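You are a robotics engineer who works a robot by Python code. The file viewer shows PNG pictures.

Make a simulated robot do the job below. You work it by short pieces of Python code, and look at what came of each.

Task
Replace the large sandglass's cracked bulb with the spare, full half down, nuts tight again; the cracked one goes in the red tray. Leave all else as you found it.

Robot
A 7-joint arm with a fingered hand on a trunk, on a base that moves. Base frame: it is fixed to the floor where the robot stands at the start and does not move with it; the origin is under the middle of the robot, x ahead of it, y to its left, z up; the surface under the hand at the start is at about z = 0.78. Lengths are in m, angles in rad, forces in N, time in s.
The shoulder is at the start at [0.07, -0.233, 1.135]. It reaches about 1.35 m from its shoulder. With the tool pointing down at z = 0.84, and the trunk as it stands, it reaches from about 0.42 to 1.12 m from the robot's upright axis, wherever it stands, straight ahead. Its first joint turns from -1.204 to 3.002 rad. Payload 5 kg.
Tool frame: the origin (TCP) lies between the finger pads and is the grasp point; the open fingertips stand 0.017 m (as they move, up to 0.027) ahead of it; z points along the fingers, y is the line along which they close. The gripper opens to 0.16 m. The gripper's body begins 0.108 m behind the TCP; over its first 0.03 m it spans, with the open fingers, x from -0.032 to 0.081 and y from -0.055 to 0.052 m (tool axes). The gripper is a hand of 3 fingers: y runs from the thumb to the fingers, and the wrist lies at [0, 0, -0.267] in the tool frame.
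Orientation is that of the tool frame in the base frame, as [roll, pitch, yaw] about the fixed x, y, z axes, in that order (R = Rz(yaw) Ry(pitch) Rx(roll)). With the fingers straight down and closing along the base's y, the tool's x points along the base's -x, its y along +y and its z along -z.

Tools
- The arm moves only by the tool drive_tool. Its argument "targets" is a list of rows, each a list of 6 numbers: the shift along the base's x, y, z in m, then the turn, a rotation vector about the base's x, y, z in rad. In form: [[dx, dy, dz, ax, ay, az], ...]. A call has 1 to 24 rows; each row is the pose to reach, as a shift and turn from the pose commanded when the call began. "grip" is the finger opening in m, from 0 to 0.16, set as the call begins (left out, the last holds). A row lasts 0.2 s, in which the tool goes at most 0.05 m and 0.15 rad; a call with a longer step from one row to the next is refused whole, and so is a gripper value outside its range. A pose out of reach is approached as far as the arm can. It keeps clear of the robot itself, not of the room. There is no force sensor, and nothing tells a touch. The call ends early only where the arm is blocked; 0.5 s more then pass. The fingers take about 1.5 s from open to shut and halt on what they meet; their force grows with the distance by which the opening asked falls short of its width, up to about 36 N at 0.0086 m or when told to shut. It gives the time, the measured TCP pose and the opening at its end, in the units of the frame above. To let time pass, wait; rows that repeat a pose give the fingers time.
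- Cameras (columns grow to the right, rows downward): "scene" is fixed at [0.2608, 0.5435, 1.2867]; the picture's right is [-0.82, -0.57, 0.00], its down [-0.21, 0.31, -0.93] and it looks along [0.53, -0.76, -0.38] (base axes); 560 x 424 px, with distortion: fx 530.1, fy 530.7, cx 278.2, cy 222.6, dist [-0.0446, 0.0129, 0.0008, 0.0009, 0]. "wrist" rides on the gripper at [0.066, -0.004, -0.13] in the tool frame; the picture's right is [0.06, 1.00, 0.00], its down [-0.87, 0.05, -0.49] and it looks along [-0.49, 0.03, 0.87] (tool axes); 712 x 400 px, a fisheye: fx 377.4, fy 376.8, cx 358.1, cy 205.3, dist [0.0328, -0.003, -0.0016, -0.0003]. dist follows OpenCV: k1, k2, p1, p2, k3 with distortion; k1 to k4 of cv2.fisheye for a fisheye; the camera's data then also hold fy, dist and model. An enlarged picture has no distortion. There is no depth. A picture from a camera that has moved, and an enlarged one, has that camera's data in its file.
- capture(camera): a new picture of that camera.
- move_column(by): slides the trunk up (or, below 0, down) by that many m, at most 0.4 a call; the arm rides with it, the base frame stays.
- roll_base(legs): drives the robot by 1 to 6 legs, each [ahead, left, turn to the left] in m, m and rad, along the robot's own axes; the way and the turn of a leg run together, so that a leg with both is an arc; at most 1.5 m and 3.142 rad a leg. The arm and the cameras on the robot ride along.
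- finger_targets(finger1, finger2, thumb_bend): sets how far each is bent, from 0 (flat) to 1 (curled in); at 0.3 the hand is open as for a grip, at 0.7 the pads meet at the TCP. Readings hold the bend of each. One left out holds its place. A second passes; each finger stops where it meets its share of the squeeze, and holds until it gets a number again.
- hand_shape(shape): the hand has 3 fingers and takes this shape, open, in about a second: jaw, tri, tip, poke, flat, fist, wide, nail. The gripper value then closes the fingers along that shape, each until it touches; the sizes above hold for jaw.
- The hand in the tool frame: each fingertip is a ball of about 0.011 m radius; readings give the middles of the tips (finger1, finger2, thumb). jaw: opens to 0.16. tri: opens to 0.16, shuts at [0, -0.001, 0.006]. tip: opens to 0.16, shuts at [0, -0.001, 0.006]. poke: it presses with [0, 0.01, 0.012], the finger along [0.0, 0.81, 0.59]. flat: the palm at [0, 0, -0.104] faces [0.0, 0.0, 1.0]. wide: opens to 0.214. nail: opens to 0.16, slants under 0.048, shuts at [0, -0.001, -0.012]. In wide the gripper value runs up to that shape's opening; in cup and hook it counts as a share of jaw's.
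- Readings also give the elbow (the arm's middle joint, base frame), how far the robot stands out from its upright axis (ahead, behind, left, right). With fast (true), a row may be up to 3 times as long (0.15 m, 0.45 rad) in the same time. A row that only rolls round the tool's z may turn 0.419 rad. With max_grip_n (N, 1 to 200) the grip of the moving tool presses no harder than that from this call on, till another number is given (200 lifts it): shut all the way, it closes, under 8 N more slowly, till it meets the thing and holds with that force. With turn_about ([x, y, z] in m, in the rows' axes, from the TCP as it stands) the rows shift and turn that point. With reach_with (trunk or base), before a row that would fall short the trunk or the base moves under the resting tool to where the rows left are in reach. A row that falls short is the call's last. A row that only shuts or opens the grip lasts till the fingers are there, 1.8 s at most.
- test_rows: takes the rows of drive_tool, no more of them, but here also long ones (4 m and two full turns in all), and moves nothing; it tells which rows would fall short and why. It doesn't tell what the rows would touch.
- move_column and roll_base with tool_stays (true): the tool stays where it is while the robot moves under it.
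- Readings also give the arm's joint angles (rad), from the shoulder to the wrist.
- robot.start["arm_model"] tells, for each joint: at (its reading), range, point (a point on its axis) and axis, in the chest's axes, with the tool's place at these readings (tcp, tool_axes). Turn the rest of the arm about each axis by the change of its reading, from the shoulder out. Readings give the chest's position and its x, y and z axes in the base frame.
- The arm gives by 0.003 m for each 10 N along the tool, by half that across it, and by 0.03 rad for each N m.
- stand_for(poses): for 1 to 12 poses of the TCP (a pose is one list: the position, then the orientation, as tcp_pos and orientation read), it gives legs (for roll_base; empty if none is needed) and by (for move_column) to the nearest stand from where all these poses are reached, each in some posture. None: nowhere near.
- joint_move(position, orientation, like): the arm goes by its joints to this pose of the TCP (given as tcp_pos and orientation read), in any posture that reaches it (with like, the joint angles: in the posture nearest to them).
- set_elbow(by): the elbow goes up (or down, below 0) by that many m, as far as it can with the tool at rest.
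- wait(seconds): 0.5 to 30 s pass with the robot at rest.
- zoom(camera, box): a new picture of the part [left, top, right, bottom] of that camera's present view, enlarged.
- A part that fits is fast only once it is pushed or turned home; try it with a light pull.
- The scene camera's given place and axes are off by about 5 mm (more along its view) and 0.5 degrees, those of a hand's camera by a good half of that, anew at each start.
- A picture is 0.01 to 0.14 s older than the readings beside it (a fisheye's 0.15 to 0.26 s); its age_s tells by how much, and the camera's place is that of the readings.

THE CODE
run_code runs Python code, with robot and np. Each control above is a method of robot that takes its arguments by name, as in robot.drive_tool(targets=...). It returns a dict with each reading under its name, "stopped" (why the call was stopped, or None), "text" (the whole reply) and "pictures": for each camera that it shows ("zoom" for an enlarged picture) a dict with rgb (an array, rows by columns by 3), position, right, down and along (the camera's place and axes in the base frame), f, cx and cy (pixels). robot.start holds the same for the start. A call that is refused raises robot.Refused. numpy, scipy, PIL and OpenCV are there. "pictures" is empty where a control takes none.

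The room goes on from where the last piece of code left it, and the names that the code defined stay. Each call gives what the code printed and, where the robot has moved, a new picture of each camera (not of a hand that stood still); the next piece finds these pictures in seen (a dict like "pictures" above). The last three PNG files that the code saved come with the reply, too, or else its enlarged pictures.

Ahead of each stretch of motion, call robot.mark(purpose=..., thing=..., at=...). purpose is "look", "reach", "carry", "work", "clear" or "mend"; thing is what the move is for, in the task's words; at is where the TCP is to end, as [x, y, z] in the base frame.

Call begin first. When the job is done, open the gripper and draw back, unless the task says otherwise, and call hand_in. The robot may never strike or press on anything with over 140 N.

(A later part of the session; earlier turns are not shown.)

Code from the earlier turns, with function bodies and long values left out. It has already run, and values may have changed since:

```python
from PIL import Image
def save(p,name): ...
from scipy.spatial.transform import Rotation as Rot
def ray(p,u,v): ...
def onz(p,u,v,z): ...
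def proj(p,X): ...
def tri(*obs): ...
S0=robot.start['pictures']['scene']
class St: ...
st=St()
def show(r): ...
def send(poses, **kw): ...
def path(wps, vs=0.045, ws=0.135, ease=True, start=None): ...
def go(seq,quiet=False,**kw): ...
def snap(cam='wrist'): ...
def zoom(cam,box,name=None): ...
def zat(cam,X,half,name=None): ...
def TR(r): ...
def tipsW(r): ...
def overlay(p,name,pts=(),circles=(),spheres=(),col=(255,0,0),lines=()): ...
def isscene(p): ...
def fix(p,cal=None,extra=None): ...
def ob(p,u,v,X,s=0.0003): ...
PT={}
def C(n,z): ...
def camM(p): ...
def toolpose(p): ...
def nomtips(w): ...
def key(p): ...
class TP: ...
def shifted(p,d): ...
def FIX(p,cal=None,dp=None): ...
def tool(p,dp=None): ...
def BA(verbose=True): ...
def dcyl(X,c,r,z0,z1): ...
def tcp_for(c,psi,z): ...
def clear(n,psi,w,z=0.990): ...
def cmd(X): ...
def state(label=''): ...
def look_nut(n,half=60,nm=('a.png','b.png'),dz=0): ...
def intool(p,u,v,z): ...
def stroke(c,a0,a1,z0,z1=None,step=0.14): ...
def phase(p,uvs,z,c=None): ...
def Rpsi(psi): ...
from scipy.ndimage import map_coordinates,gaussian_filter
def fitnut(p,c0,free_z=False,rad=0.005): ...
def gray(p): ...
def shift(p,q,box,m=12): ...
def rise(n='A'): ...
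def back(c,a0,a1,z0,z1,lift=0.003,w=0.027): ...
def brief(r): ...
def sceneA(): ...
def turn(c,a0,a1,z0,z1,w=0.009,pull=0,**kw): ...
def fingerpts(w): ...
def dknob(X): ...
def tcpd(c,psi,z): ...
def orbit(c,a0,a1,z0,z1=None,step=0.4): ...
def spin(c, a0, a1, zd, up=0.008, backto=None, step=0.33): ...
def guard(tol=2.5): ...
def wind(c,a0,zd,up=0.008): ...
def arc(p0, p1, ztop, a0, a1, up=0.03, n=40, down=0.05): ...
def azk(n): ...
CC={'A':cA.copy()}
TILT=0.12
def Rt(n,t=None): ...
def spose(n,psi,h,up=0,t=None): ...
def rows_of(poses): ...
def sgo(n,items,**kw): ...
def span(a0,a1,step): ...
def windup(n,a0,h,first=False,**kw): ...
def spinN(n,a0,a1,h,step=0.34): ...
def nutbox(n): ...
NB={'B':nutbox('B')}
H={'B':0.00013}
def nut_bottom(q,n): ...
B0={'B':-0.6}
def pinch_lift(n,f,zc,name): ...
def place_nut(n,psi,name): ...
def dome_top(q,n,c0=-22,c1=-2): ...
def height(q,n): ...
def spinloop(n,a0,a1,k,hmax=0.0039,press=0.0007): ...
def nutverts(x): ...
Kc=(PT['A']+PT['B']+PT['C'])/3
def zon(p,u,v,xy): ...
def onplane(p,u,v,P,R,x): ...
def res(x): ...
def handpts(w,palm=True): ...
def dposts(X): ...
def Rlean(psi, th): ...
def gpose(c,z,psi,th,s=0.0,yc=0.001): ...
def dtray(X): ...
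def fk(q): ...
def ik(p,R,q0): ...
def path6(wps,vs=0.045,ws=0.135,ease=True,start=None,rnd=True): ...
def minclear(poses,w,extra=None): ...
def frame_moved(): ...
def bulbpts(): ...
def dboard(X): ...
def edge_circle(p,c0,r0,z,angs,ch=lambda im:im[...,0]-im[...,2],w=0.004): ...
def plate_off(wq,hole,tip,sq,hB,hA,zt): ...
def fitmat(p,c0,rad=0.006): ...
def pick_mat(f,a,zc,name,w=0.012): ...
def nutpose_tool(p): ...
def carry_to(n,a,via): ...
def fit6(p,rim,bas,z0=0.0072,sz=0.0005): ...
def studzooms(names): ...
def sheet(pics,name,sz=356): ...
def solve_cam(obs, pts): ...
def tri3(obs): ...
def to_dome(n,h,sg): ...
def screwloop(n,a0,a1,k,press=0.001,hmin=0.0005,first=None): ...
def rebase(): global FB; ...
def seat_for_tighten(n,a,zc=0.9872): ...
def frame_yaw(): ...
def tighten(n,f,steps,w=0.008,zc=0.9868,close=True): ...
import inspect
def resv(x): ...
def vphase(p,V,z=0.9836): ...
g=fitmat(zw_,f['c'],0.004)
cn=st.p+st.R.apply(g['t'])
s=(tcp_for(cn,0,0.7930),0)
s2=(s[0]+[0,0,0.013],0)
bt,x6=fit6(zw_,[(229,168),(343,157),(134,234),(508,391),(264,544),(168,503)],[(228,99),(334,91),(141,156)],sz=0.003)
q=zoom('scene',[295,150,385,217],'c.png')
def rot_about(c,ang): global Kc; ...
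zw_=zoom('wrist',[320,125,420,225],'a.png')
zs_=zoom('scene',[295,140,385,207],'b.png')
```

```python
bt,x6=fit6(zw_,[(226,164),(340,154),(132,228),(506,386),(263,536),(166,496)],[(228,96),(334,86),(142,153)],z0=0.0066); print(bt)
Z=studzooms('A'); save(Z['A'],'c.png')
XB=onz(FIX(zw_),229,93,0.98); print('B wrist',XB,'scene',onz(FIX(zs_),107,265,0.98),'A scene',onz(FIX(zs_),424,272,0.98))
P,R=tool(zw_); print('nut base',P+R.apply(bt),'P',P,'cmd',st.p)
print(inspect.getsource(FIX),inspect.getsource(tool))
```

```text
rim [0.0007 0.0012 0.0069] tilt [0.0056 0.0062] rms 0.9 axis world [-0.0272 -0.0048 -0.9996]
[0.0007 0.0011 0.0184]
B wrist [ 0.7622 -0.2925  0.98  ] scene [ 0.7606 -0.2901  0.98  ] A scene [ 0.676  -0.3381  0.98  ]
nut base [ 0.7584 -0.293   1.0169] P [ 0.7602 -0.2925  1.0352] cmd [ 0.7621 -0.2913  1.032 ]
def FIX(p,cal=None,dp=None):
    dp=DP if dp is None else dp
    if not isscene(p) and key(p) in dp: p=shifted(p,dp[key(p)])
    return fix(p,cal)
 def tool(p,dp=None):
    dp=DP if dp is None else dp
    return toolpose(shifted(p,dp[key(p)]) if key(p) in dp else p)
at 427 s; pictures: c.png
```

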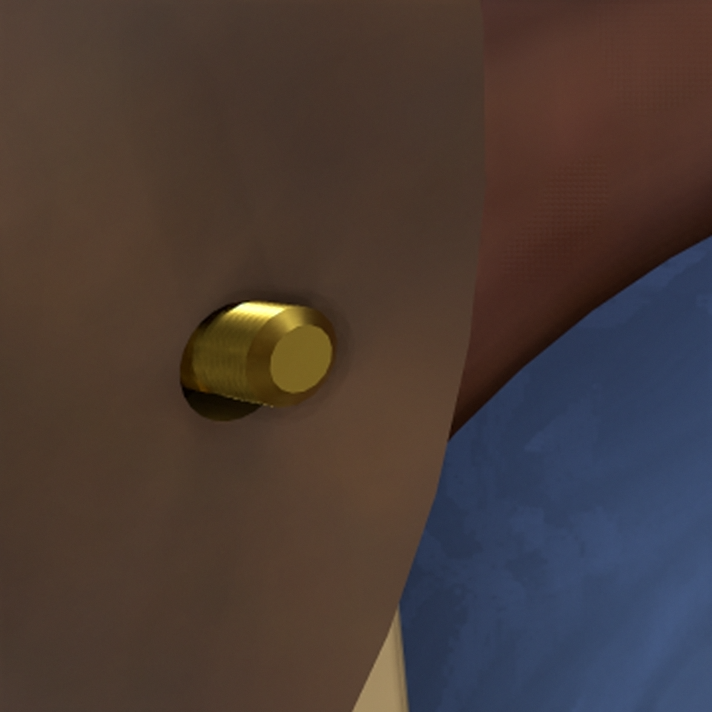

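```python
for z in (0.978,0.98,0.982):
    a_=onz(FIX(Z['A']),301,359,z); b_=onz(FIX(zw_),229,93,z); print(z,a_,b_,np.linalg.norm(a_-b_).round(4))
PS={'A':onz(FIX(zs_),424,272,0.98),'B':onz(FIX(zs_),107,265,0.98)}; print(np.linalg.norm(PS['A']-PS['B']))
d,e=solve_cam([(Z['A'],301,359),(zw_,229,93)],[PS['A'],PS['B']]); print(d,e)
print('base corrected',P+d+R.apply(bt),'stud',PS['B'])
print('rot err',(R*st.R.inv()).as_rotvec())
# nut in the scene view
ov=proj(FIX(zs_),[P+d+R.apply(bt)]); print(ov)
zs2=zoom('scene',[300,150,340,195],'b.png'); print(proj(FIX(zs2),[P+d+R.apply(bt),PS['B']]))
```

```text
0.978 [ 0.6756 -0.3372  0.978 ] [ 0.7623 -0.2918  0.978 ] 0.0978
0.98 [ 0.6764 -0.3374  0.98  ] [ 0.7622 -0.2925  0.98  ] 0.0968
0.982 [ 0.6773 -0.3376  0.982 ] [ 0.7622 -0.2932  0.982 ] 0.0958
0.0971895031812872
[-0.001   0.0006  0.0007] 1.3647916985665143
base corrected [ 0.7574 -0.2924  1.0175] stud [ 0.7606 -0.2901  0.98  ]
rot err [-0.0029  0.0021 -0.0023]
[[122.0693 147.3565]]
[[230.0979 124.8899]
 [207.4511 301.6895]]
at 427 s; pictures: b.png
```

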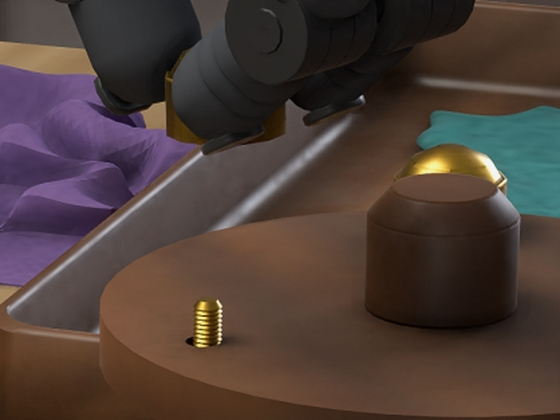

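```python
robot.mark(purpose='carry',thing='second nut',at=[0.764,-0.291,0.994])
WA=onz(FIX(Z['A']),301,359,0.9797); WB=onz(FIX(zw_),229,93,0.9797)
ZA0=Z['A']; zk0=zat('wrist',np.r_[Kc[:2],0.998],45,'k.png'); V0=snap()
off=np.array([0.0036,0.0005,0])
tg=np.r_[(st.p+off)[:2],0.9990]
brief(go([(tg+[0,0,0.018],1.4),(tg+[0,0,0.005],1.4),(tg,1.4),(tg,1.4)],quiet=True))
zw2=zoom('wrist',[320,125,420,225],'a.png'); Z2=studzooms('A'); save(Z2['A'],'c.png')
zs2=zoom('scene',[290,158,340,196],'b.png')
```

```text
t 428.6 err [-0.5  0.4  2.3] w 0.0125 tips y [0.0149, 0.0149, -0.0201] z [0.006, 0.0065, 0.0051]
at 429 s; pictures: scene, wrist, a.png, c.png, b.png
```

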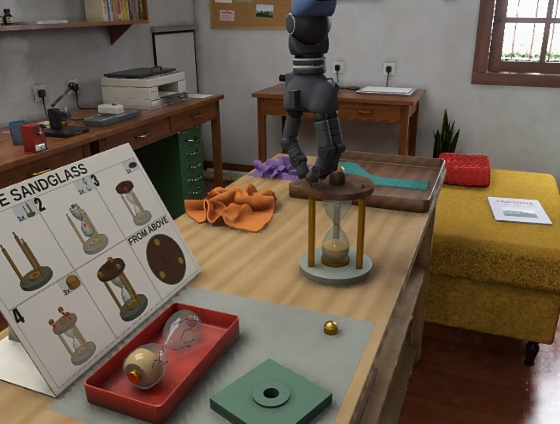

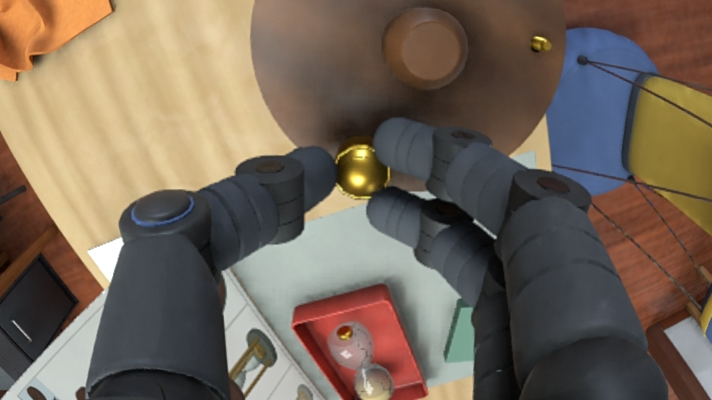

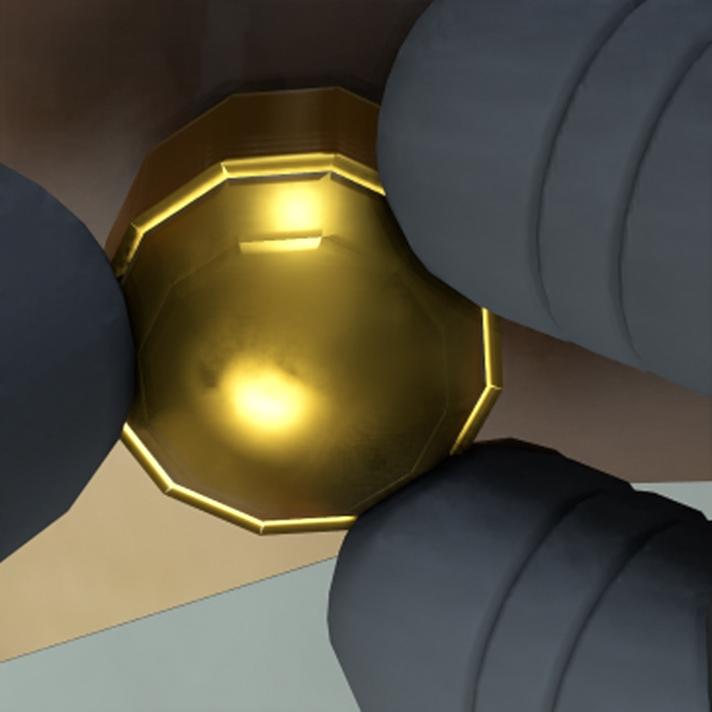

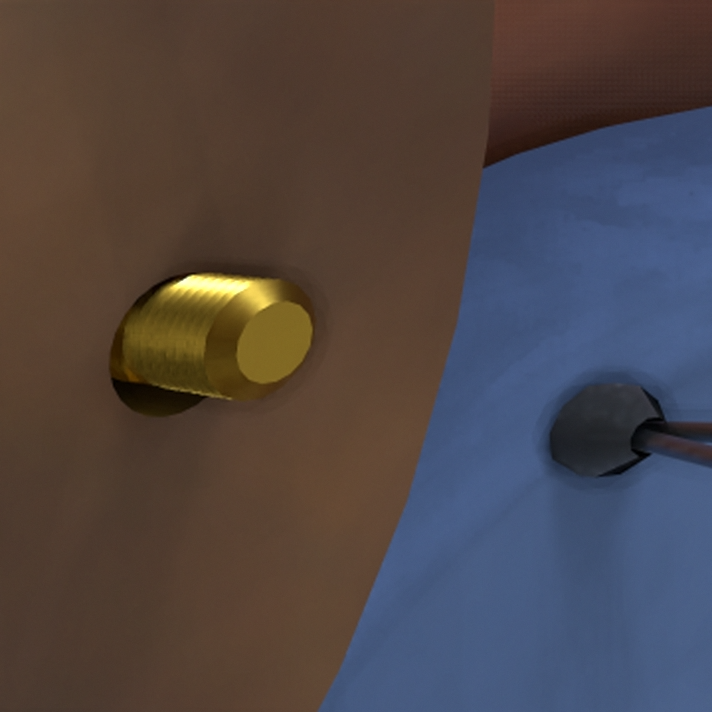

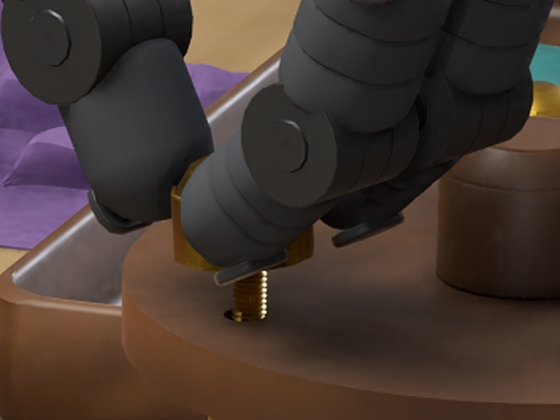

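```python
zk1=zat('wrist',np.r_[Kc[:2],0.998],45,'k1.png')
bt,x6=fit6(zw2,[(222,163),(335,153),(129,225),(502,386),(261,536),(163,493)],[(230,95),(336,86),(146,155)],z0=0.0069); print(bt)
P,R=tool(zw2); nb=P+R.apply(bt); print('nb',nb,'WB',WB)
A1=onz(FIX(Z2['A']),275,342,0.9797); print('A',A1,WA,'-> nut rel stud',(nb-A1)-(WB-WA))
print('rot err',(R*st.R.inv()).as_rotvec())
Image.fromarray(np.hstack([zk0['rgb'],zk1['rgb']])).save('kk.png')
```

```text
rim [0.0005 0.001  0.0073] tilt [-0.0289 -0.0023] rms 1.2 axis world [-0.0593  0.0115 -0.9982]
[0.0005 0.0013 0.0188]
nb [ 0.7624 -0.292   0.9825] WB [ 0.7622 -0.2924  0.9797]
A [ 0.6761 -0.3379  0.9797] [ 0.6763 -0.3374  0.9797] -> nut rel stud [0.0004 0.0009 0.0028]
rot err [-0.0009  0.0017 -0.0023]
at 429 s; pictures: k1.png, kk.png
```

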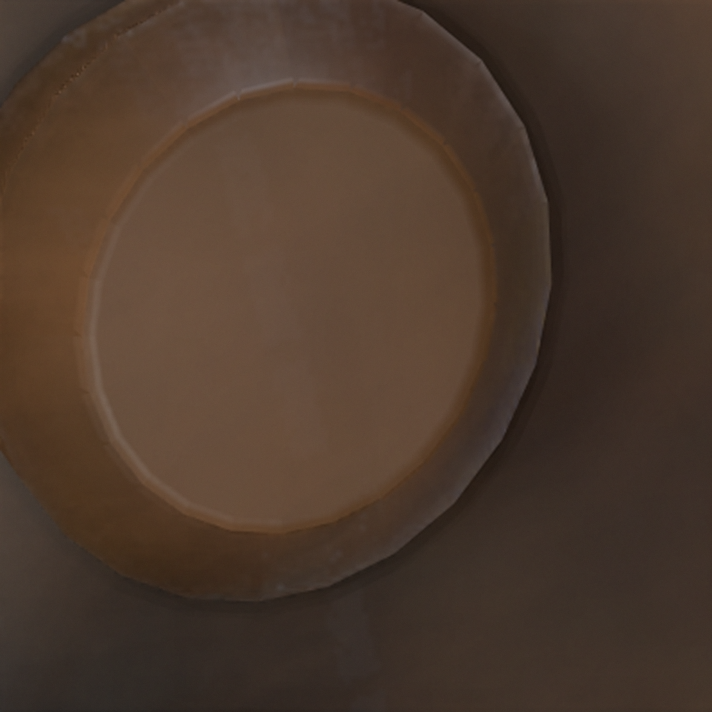

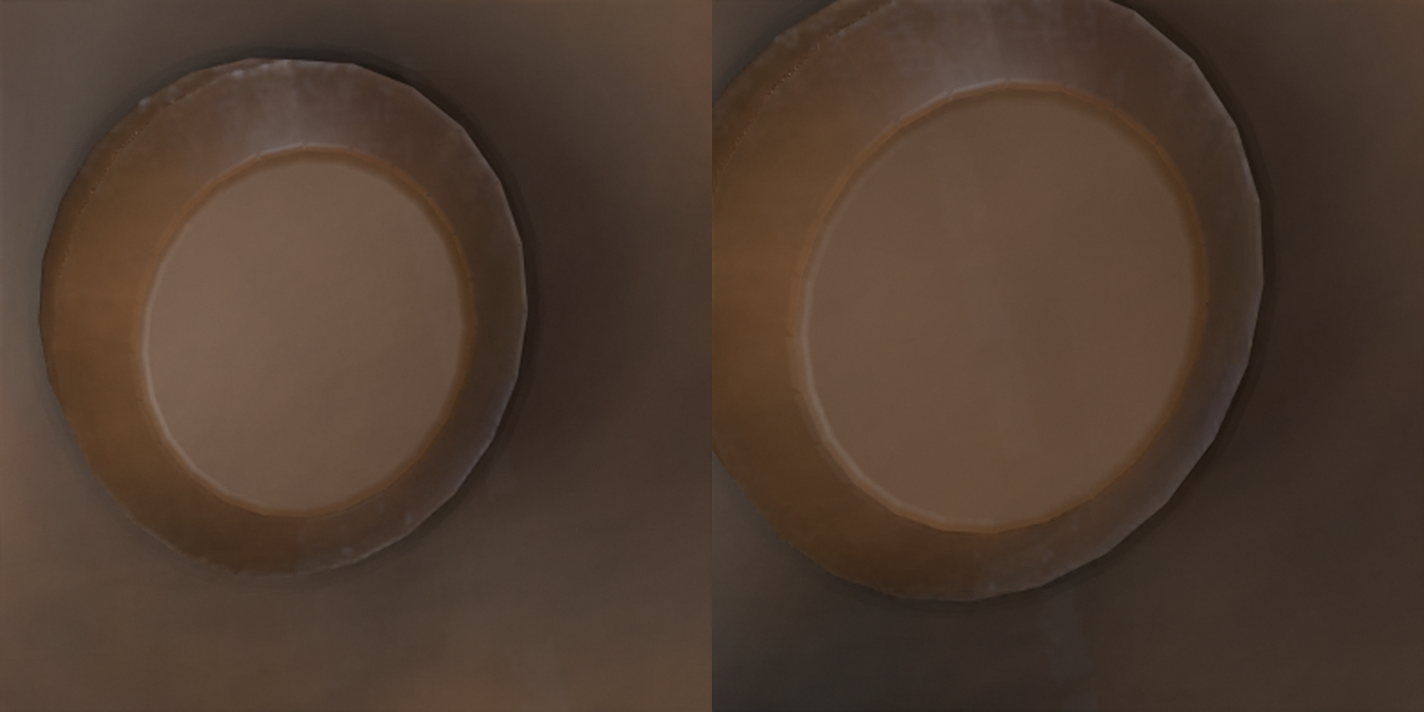

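```python
tg=st.p+[-0.0008,-0.0010,0]
seq=[(np.r_[tg[:2],z],1.4) for z in (0.9975,0.9945,0.9917,0.9917)]
brief(go(seq,quiet=True))
zw3=zoom('wrist',[320,125,420,225],'a.png')
zs3=zoom('scene',[290,158,340,196],'b.png'); print(frame_moved())
```

```text
t 429.9 err [-0.1  1.4  3.5] w 0.0129 tips y [0.0161, 0.0149, -0.0197] z [0.0076, 0.0065, 0.0048] 
[-5.32 -0.79  0.99]
at 430 s; pictures: scene, wrist, a.png, b.png
```

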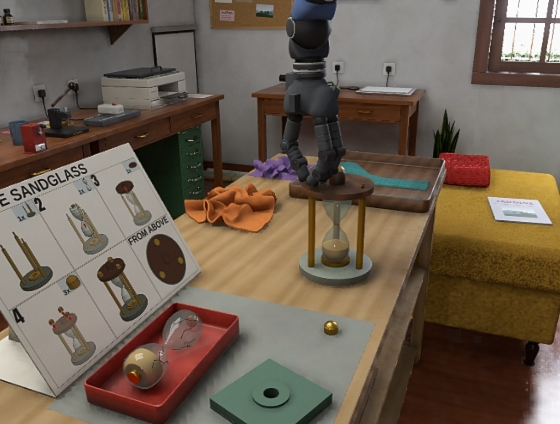

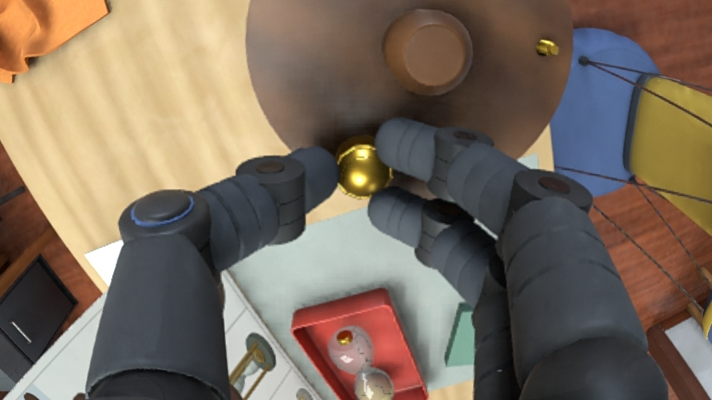

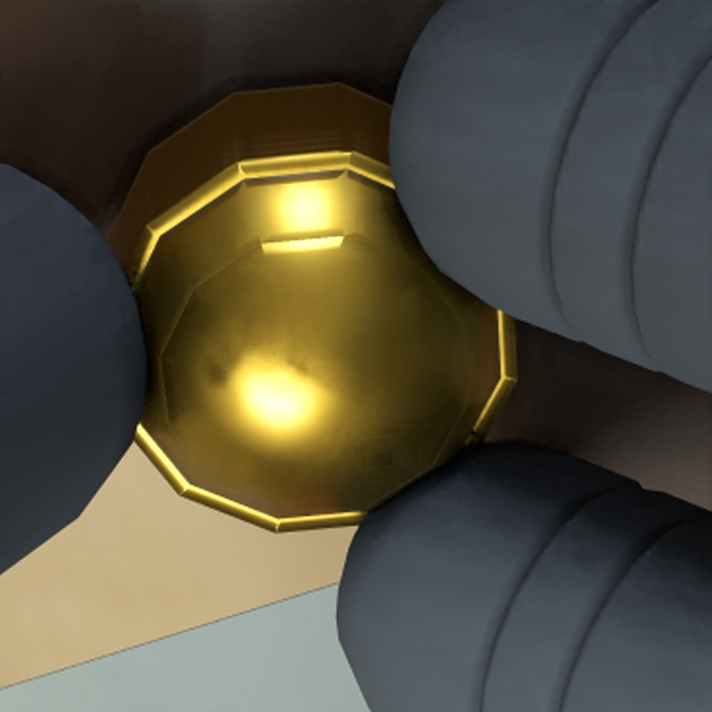

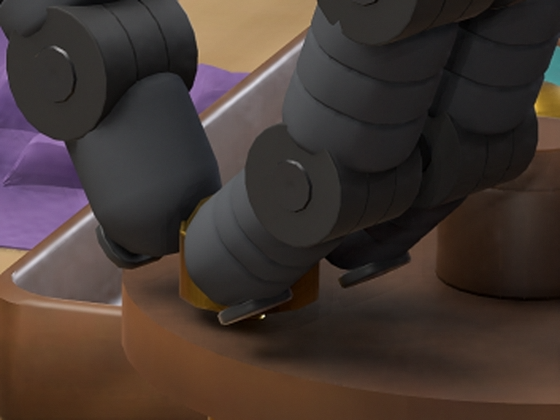

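```python
PT['B'][:2]=[0.7600,-0.2897]; PT['A'][:2]=[0.6755,-0.3378]; Kc[:2]=[0.7312,-0.338]
c0=(st.p+st.R.apply([0.0003,0.0017,0.005]))[:2]; c1=np.array([0.7612,-0.2928]); print(c0)
robot.mark(purpose='work',thing='second nut',at=[0.761,-0.292,0.994])
rebase()
seq=[(tcp_for(c0+(c1-c0)*i/10,1.4-0.13*i,0.9917-0.00004*i),1.4-0.13*i) for i in range(1,11)]; seq.append(seq[-1])
brief(go(seq,quiet=True)); guard()
zw3=zoom('wrist',[320,125,420,225],'a.png')
zs3=zoom('scene',[290,158,340,196],'b.png')
f=fitnut(zat('wrist',C('B',0.9873),70),C('B',0.9873),rad=0.005); print(f)
```

```text
[ 0.7631 -0.2918]
  t 432.6 err [0.6 2.4 3.7] w 0.0125 tips y [0.014, 0.0149, -0.0199] z [0.0066, 0.0065, 0.0051] 
frame [0.01 0.01 1.  ] 
{'c': array([ 0.7623, -0.2918,  0.9873]), 'ph': 3.5, 'score': 0.34, 't': array([0.0002, 0.0011, 0.0066])}
at 433 s; pictures: scene, wrist, a.png, b.png
```

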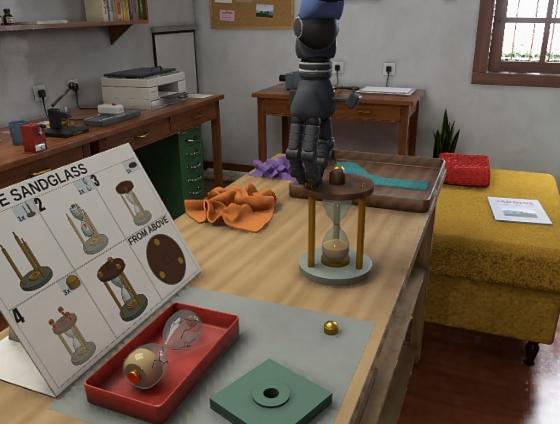

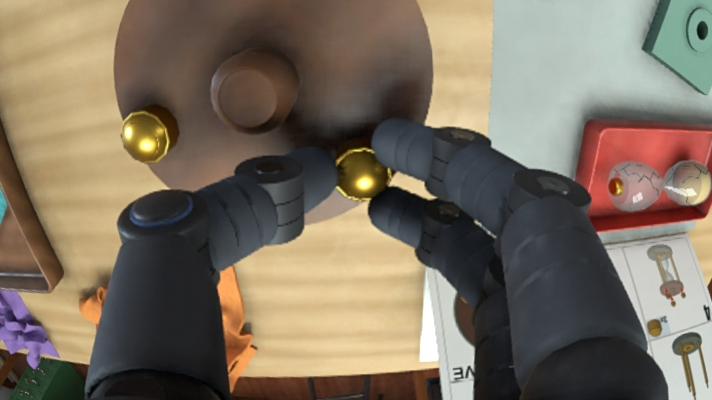

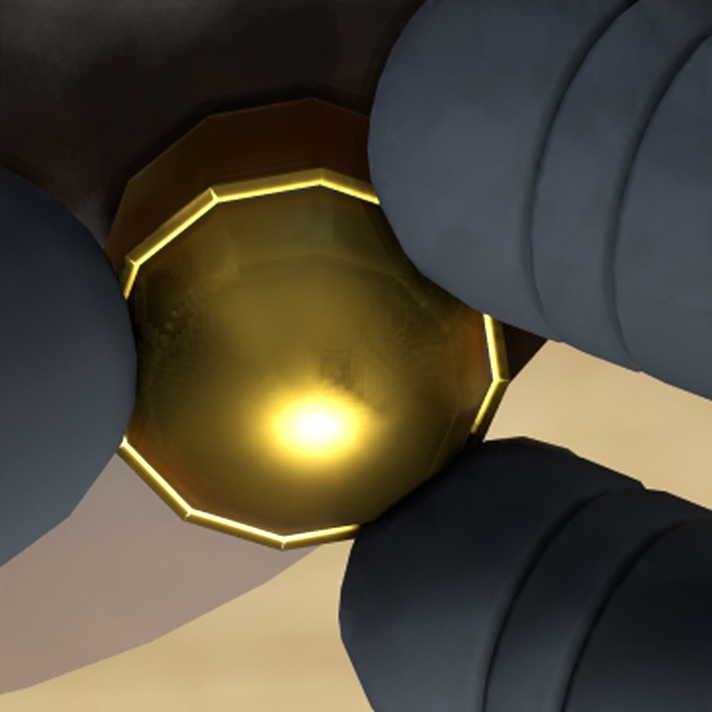

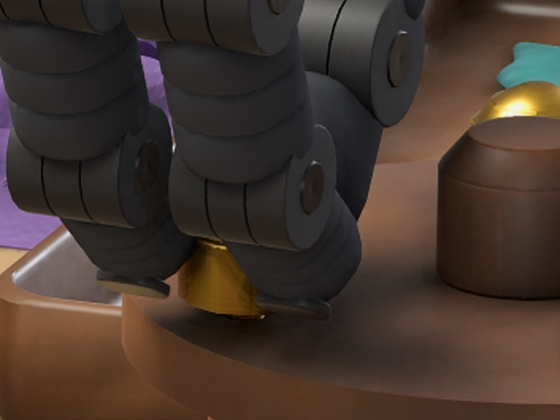

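```python
CC['B'][:2]=[0.7610,-0.2932]
H['B']=0.0037; NB['B']=nutbox('B')
brief(to_dome('B',H['B'],-1))
n='B'; a1=-1.85; s0=st.psi; press=0.001
it=[(s0,H[n]-press,0.001),(s0-0.12,H[n]-press,0)]+[(x,H[n]-press+(x-s0)/6283*0.8,0) for x in span(s0-0.12,a1,0.34)]
brief(sgo(n,it)); guard()
sgo(n,[(a1+0.03,H[n]-0.0007,0.008)])
q=zoom('scene',NB[n],'a.png'); print(nut_bottom(q,n),height(q,n))
```

```text
  t 435.0 err [-0.1 -0.2  2. ] w 0.0089 tips y [0.0161, 0.0151, -0.016] z [0.0067, 0.0066, 0.005] 
  t 436.9 err [-0.7  3.   6.9] w 0.0049 tips y [0.0141, 0.0131, -0.0156] z [0.0063, 0.0074, 0.0043] 
frame [0.01 0.01 1.  ] 
3.1 0.0037
at 438 s; pictures: scene, wrist, a.png
```

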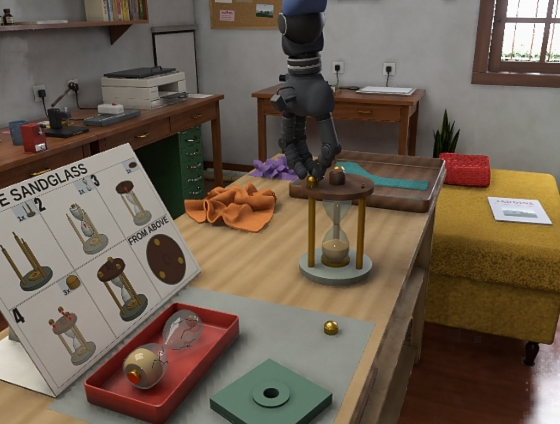

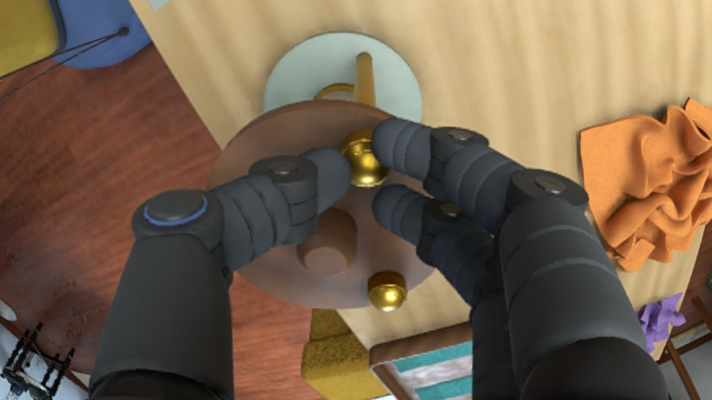

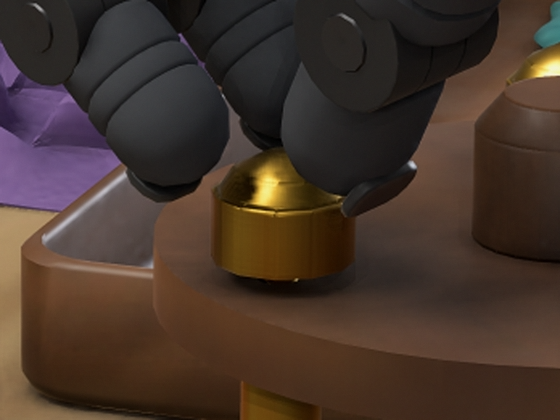

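```python
H['B']=0.0035; B0['B']=-0.4
print(screwloop('B',3.8,-1.85,2,hmin=0.0012))
```

```text
t 445.8 err [0.2 2.3 7.7] w 0.0073 tips y [0.0128, 0.0126, -0.0146] z [0.0057, 0.0062, 0.0037] 
frame [0.01 0.01 1.  ] 
h mm 2.65 step -0.85
  t 454.6 err [0.2 2.6 3.5] w 0.0056 tips y [0.0128, 0.0138, -0.0147] z [0.006, 0.0072, 0.0049] 
frame [ 0.02 -0.    1.  ] 
h mm 1.85 step -0.8
True
at 455 s; pictures: scene, wrist, a.png
```

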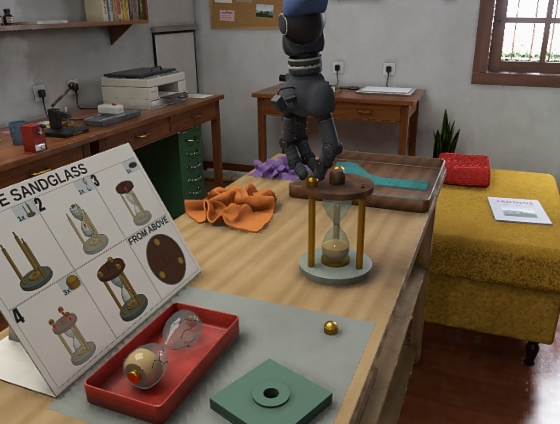

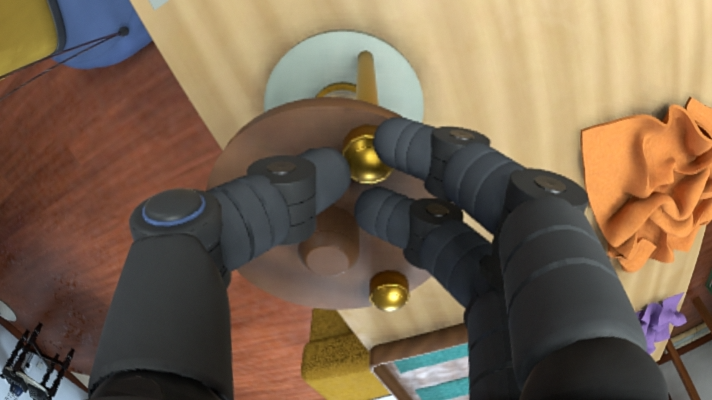

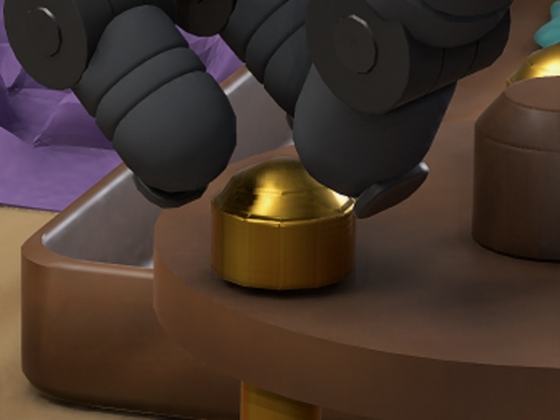

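```python
print(st.last['fingertips'])
print(screwloop('B',3.8,-1.85,2,hmin=0.0008))
```

```text
[[0.0152, 0.0139, 0.0076], [-0.0149, 0.0076, 0.0045], [-0.0001, -0.0147, 0.0049]]
  t 463.5 err [-0.2  2.4  2.5] w 0.0055 tips y [0.0144, 0.0128, -0.0135] z [0.0057, 0.0058, 0.0048] 
frame [0.02 0.   1.  ] 
h mm 1.35 step -0.5
  t 472.9 err [-0.4  1.9  4.1] w 0.0061 tips y [0.0146, 0.0136, -0.0143] z [0.0068, 0.0067, 0.0048] 
frame [0.03 0.   1.  ] 
h mm 0.7 step -0.65
True
at 474 s; pictures: scene, wrist, a.png
```

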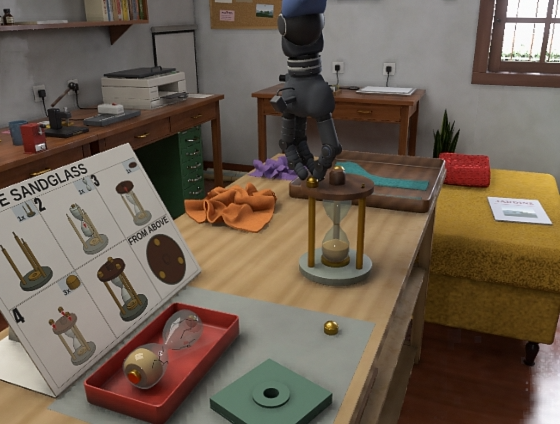

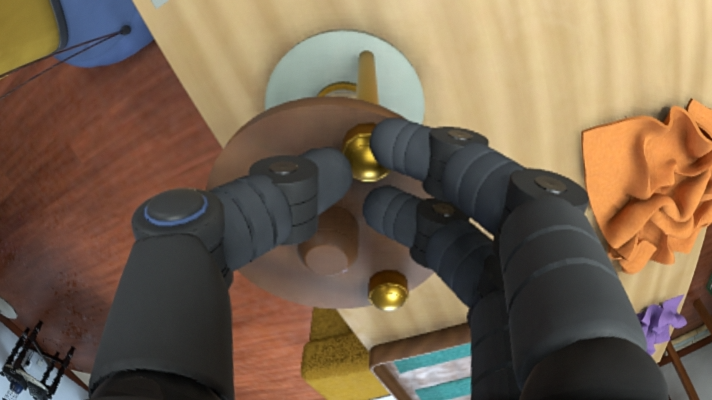

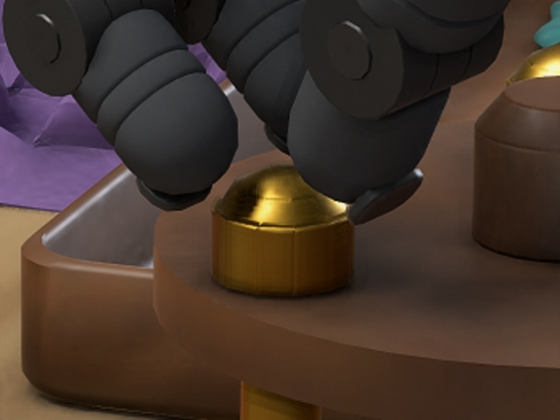

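```python
def rim_y(q,n):
    # height of the dome/side boundary from the scene picture
    qf=FIX(q); im=q['rgb'].astype(float).sum(2)
    az=np.arctan2(*(S0['position']-PT[n])[:2][::-1]); t=az+np.radians(np.linspace(-50,20,61))
    hs=np.arange(-0.003,0.006,0.00005); prof=[]
    for h in hs:
        uv=proj(qf,np.c_[PT[n][0]+0.0122*np.cos(t),PT[n][1]+0.0122*np.sin(t),0*t+0.9835+h]); prof.append(map_coordinates(im,uv.T[::-1],order=1).mean())
    g=np.gradient(gaussian_filter(np.array(prof),3)); return round(hs[g.argmax()]*1000,2)
qa=zoom('scene',NB['B']); print(rim_y(qa,'B'),nut_bottom(qa,'B'))
H['B']=0.0005
print(screwloop('B',3.8,0.9,1,hmin=0.0008))
qb=zoom('scene',NB['B']); print(rim_y(qb,'B'),nut_bottom(qb,'B'))
Image.fromarray(np.hstack([qa['rgb'],qb['rgb']])).save('b.png')
```

```text
0.45 0.35
  t 480.7 err [-0.6  2.5  6.6] w 0.0049 tips y [0.0137, 0.0119, -0.0153] z [0.007, 0.0061, 0.005] 
frame [0.02 0.   1.  ] 
h mm 0.45 step -0.05
True
-0.2 -0.0
at 481 s; pictures: scene, wrist, a.png, b.png
```

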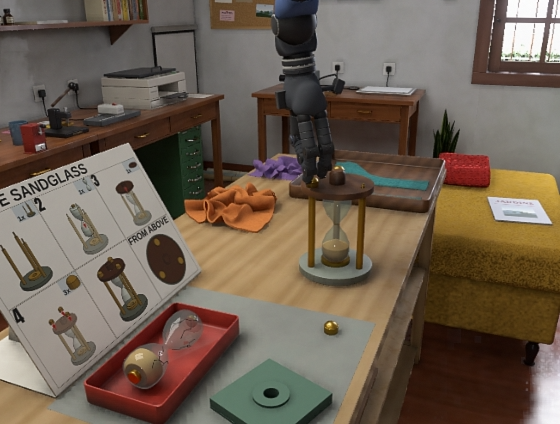

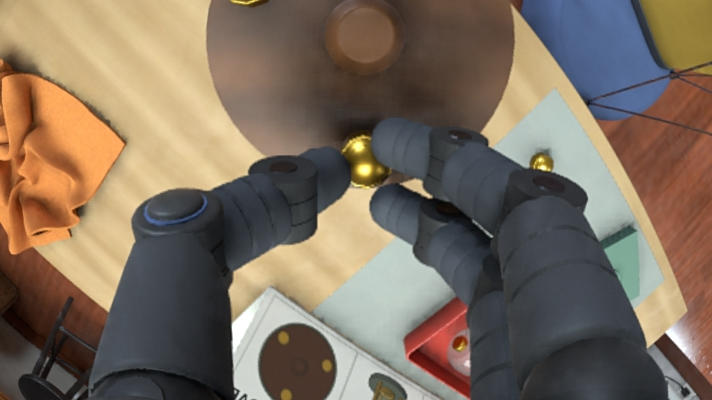

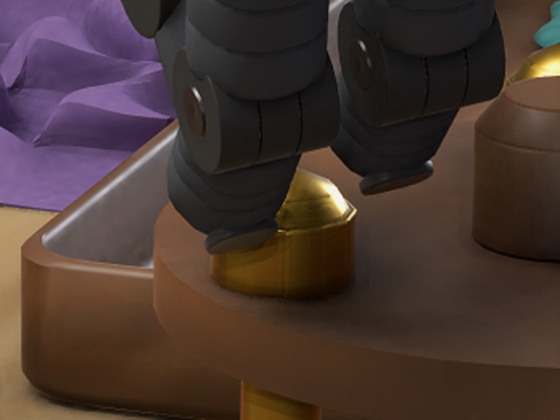

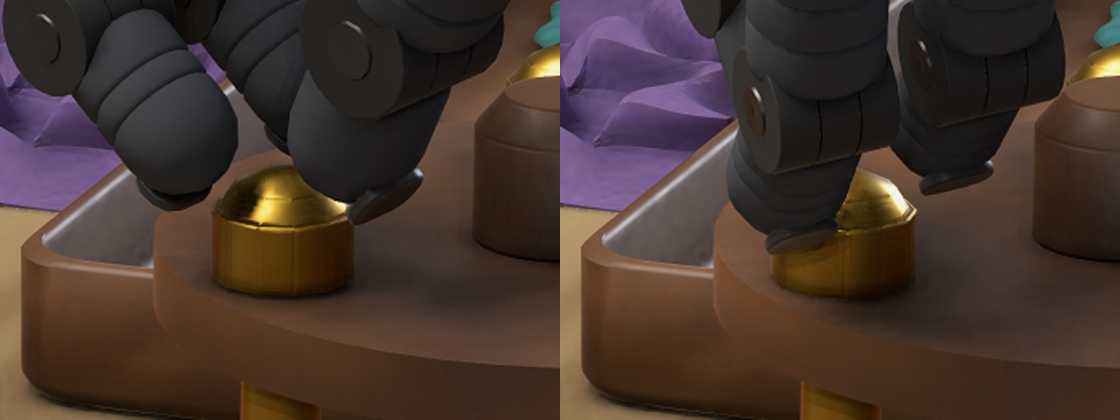

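```python
def seat2(n,a,zc=0.9872):
    a0=st.psi; xs=span(a0,a,0.2); k=len(xs); ps=[]
    for i,x in enumerate(xs):
        fr=(i+1)/k; T=Rt(n,TILT*(1-fr)); ps.append((tcp_for(CC[n],x,1.006),T*Rpsi(x)))
    ps+=[(tcp_for(CC[n],a,z),Rpsi(a)) for z in (0.996,zc+0.002,zc+0.002)]
    r=send(ps,fast=True,grip=0.027); st.psi=a; brief(r); rebase()
    zz=zat('wrist',C(n,0.9836),70,'a.png'); f=fitnut(zz,C(n,0.9836),rad=0.005); print(f); return f
robot.mark(purpose='work',thing='second nut',at=[0.761,-0.293,0.989])
f=seat2('B',1.25); q=zoom('scene',NB['B'],'b.png')
```

```text
t 482.7 err [0.3 1.5 2.4] w 0.0261 tips y [0.0236, 0.0236, -0.0262] z [0.0074, 0.0067, 0.0054] 
{'c': array([ 0.7623, -0.2923,  0.9836]), 'ph': 2.2, 'score': 0.57, 't': array([-0.0001,  0.0019,  0.0067])}
at 483 s; pictures: scene, wrist, a.png, b.png
```

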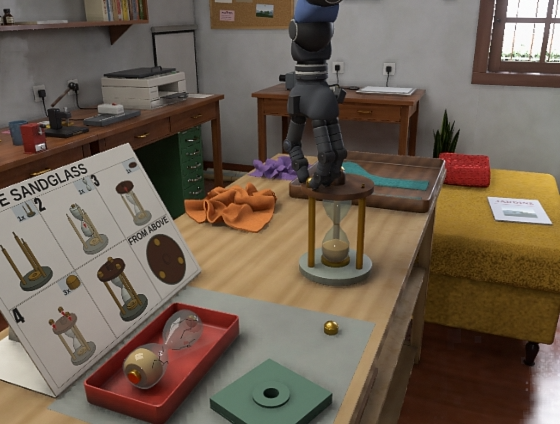

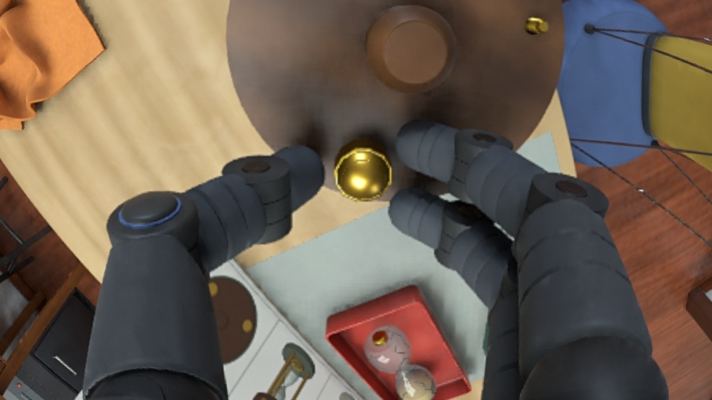

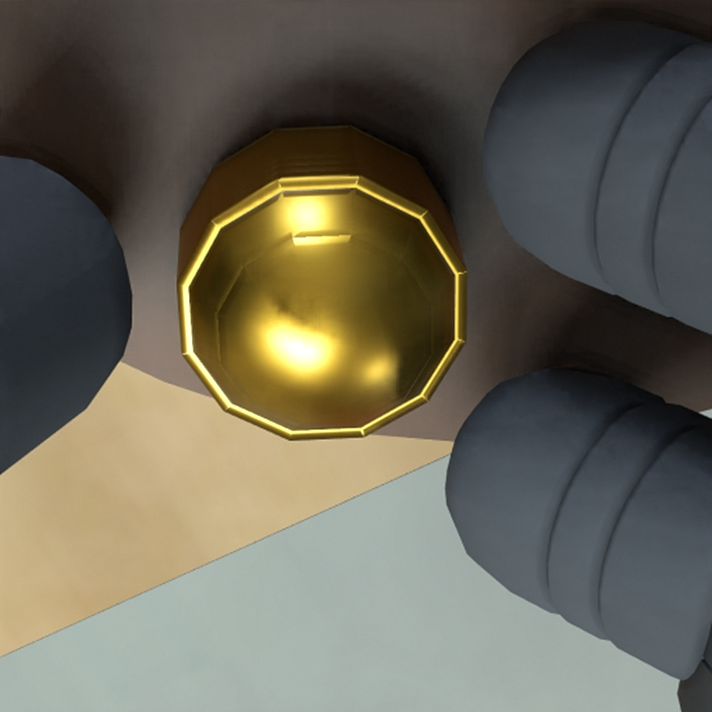

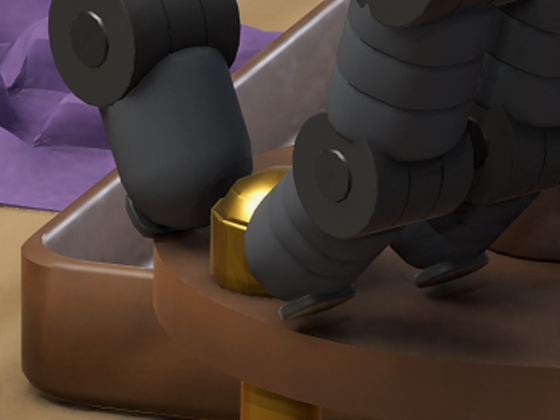

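```python
def tighten(n,f,steps,w=0.0055,zc=0.9862,close=True,lim=3):
    a=st.psi
    if close:
        cn=st.p+st.R.apply(f['t']); CC[n][:2]=0.7*cn[:2]+0.3*CC[n][:2]
        s=(tcp_for(CC[n],a,st.p[2]-0.001),a); go([s,s],quiet=True,grip=w)
    for d in steps:
        seq=stroke(CC[n],st.psi,st.psi-d,zc,step=0.1); seq.append(seq[-1]); brief(go(seq,quiet=True))
        zz=zat('wrist',C(n,0.9836),70,'a.png'); TZ.append(zz); g=fitnut(zz,f['c'],rad=0.003); fy=frame_yaw(); print('psi',round(np.degrees(st.psi),1),'nut',g['ph'],g['score'],g['t'],'posts',fy)
        if max(abs(fy[0][0]),abs(fy[1][0]),abs(fy[0][1]),abs(fy[1][1]))>lim: print('frame follows'); return True
TZ=[]
tighten('B',f,[0.2,0.2,0.2,0.2])
Image.fromarray(np.hstack([z['rgb'][100:560,100:560] for z in TZ])).save('b.png')
```

```text
t 484.4 err [1.4 1.2 3.6] w 0.0122 tips y [0.0137, 0.0137, -0.0166] z [0.0061, 0.006, 0.0038] 
psi 60.2 nut 22.5 0.29 [0.0006 0.0025 0.0063] posts (array([-0.01,  0.03,  1.  ]), array([ 0., -0.,  1.]))
  t 485.2 err [1.3 1.2 4.3] w 0.0121 tips y [0.0137, 0.0137, -0.0166] z [0.0061, 0.006, 0.0038] 
psi 48.7 nut 10.8 0.28 [0.     0.0025 0.0072] posts (array([-0.01,  0.04,  1.  ]), array([0.01, 0.01, 1.  ]))
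  t 486.0 err [1.3 1.4 4.3] w 0.0121 tips y [0.0137, 0.0137, -0.0166] z [0.0061, 0.006, 0.0038] 
psi 37.2 nut 29.3 0.27 [0.0006 0.0026 0.0063] posts (array([-0.01,  0.07,  1.  ]), array([0.01, 0.01, 1.  ]))
  t 486.8 err [0.6 1.1 3.6] w 0.0122 tips y [0.0137, 0.0137, -0.0166] z [0.0061, 0.006, 0.0038] 
psi 25.8 nut 17.1 0.28 [0.0006 0.0026 0.0063] posts (array([-0.01,  0.08,  1.  ]), array([-0.,  0.,  1.]))
at 487 s; pictures: scene, wrist, a.png, b.png
```

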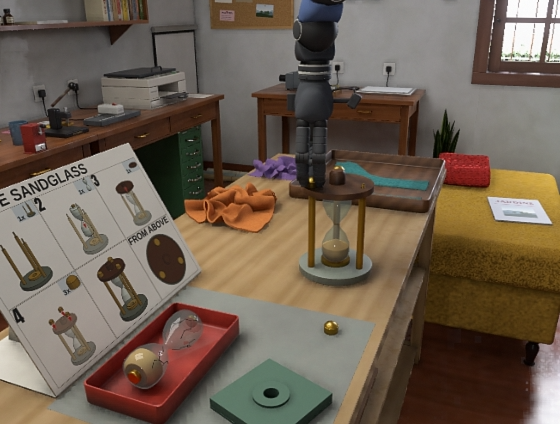

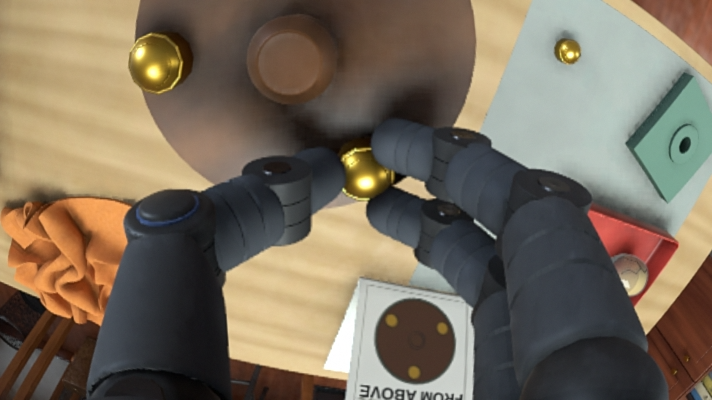

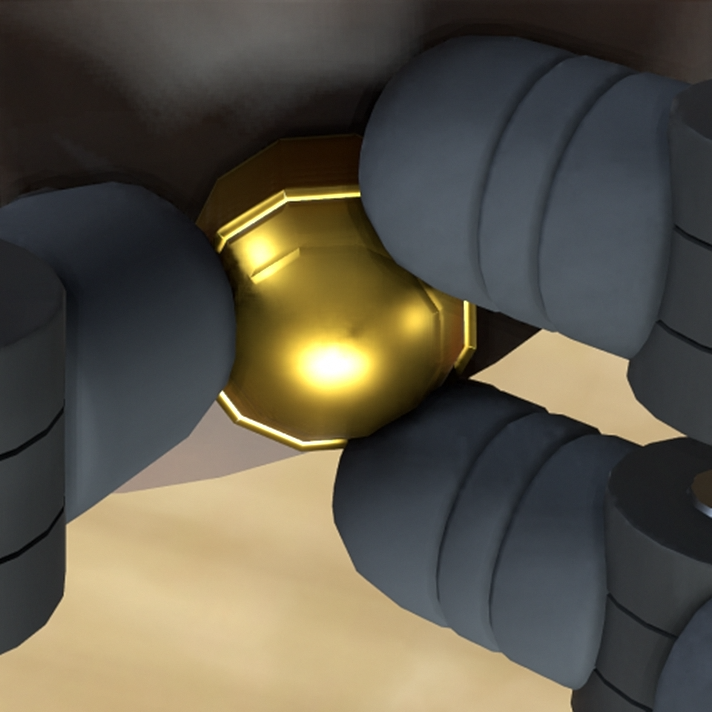

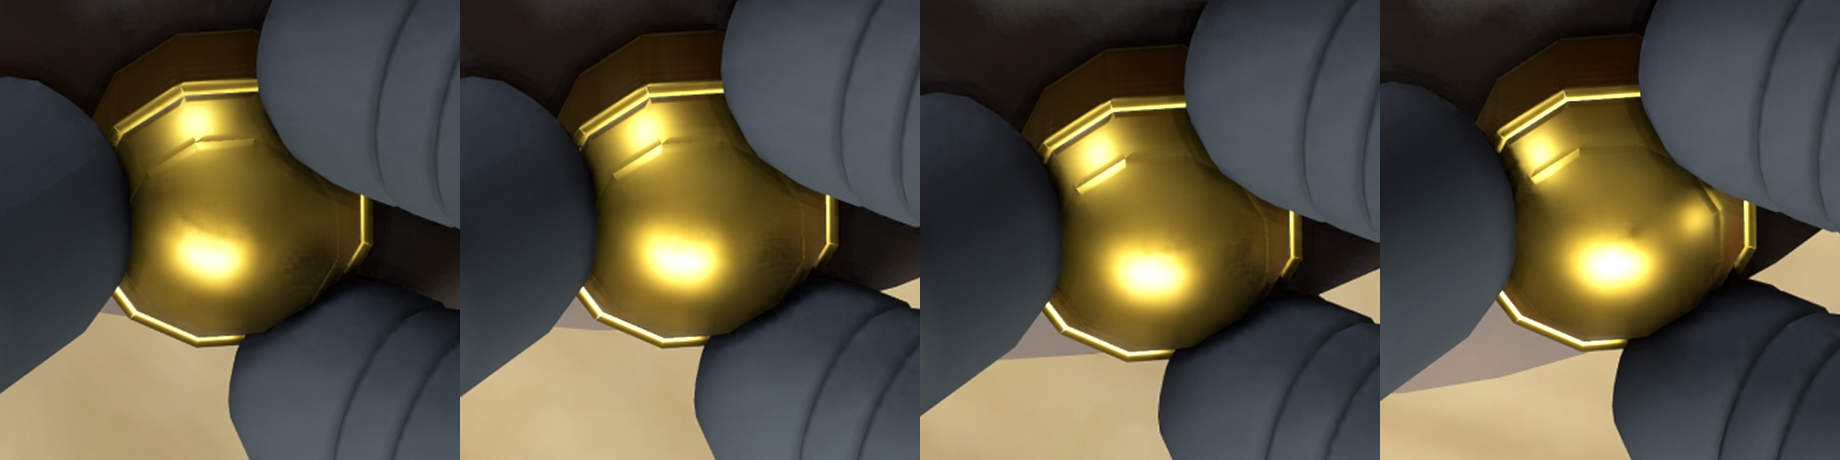

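```python
TZ=[]
tighten('B',f,[0.22,0.2],close=False)
Image.fromarray(np.hstack([z['rgb'][100:560,100:560] for z in TZ])).save('b.png')
q=zoom('scene',NB['B'],'c.png'); print(nut_bottom(q,'B'))
```

```text
t 487.8 err [1.7 1.3 3.1] w 0.0116 tips y [0.0137, 0.0137, -0.0166] z [0.0061, 0.006, 0.0038] 
psi 13.2 nut 3.9 0.28 [0.0005 0.0029 0.0066] posts (array([-0.02,  0.08,  1.  ]), array([-0.  ,  0.01,  1.  ]))
  t 488.5 err [0.4 0.3 4.4] w 0.0117 tips y [0.0154, 0.0137, -0.0166] z [0.005, 0.006, 0.0038] 
psi 1.7 nut 22.9 0.25 [0.0007 0.0031 0.0064] posts (array([-0.02,  0.09,  1.  ]), array([-0.,  0.,  1.]))
-0.15
at 488 s; pictures: scene, wrist, a.png, b.png, c.png
```

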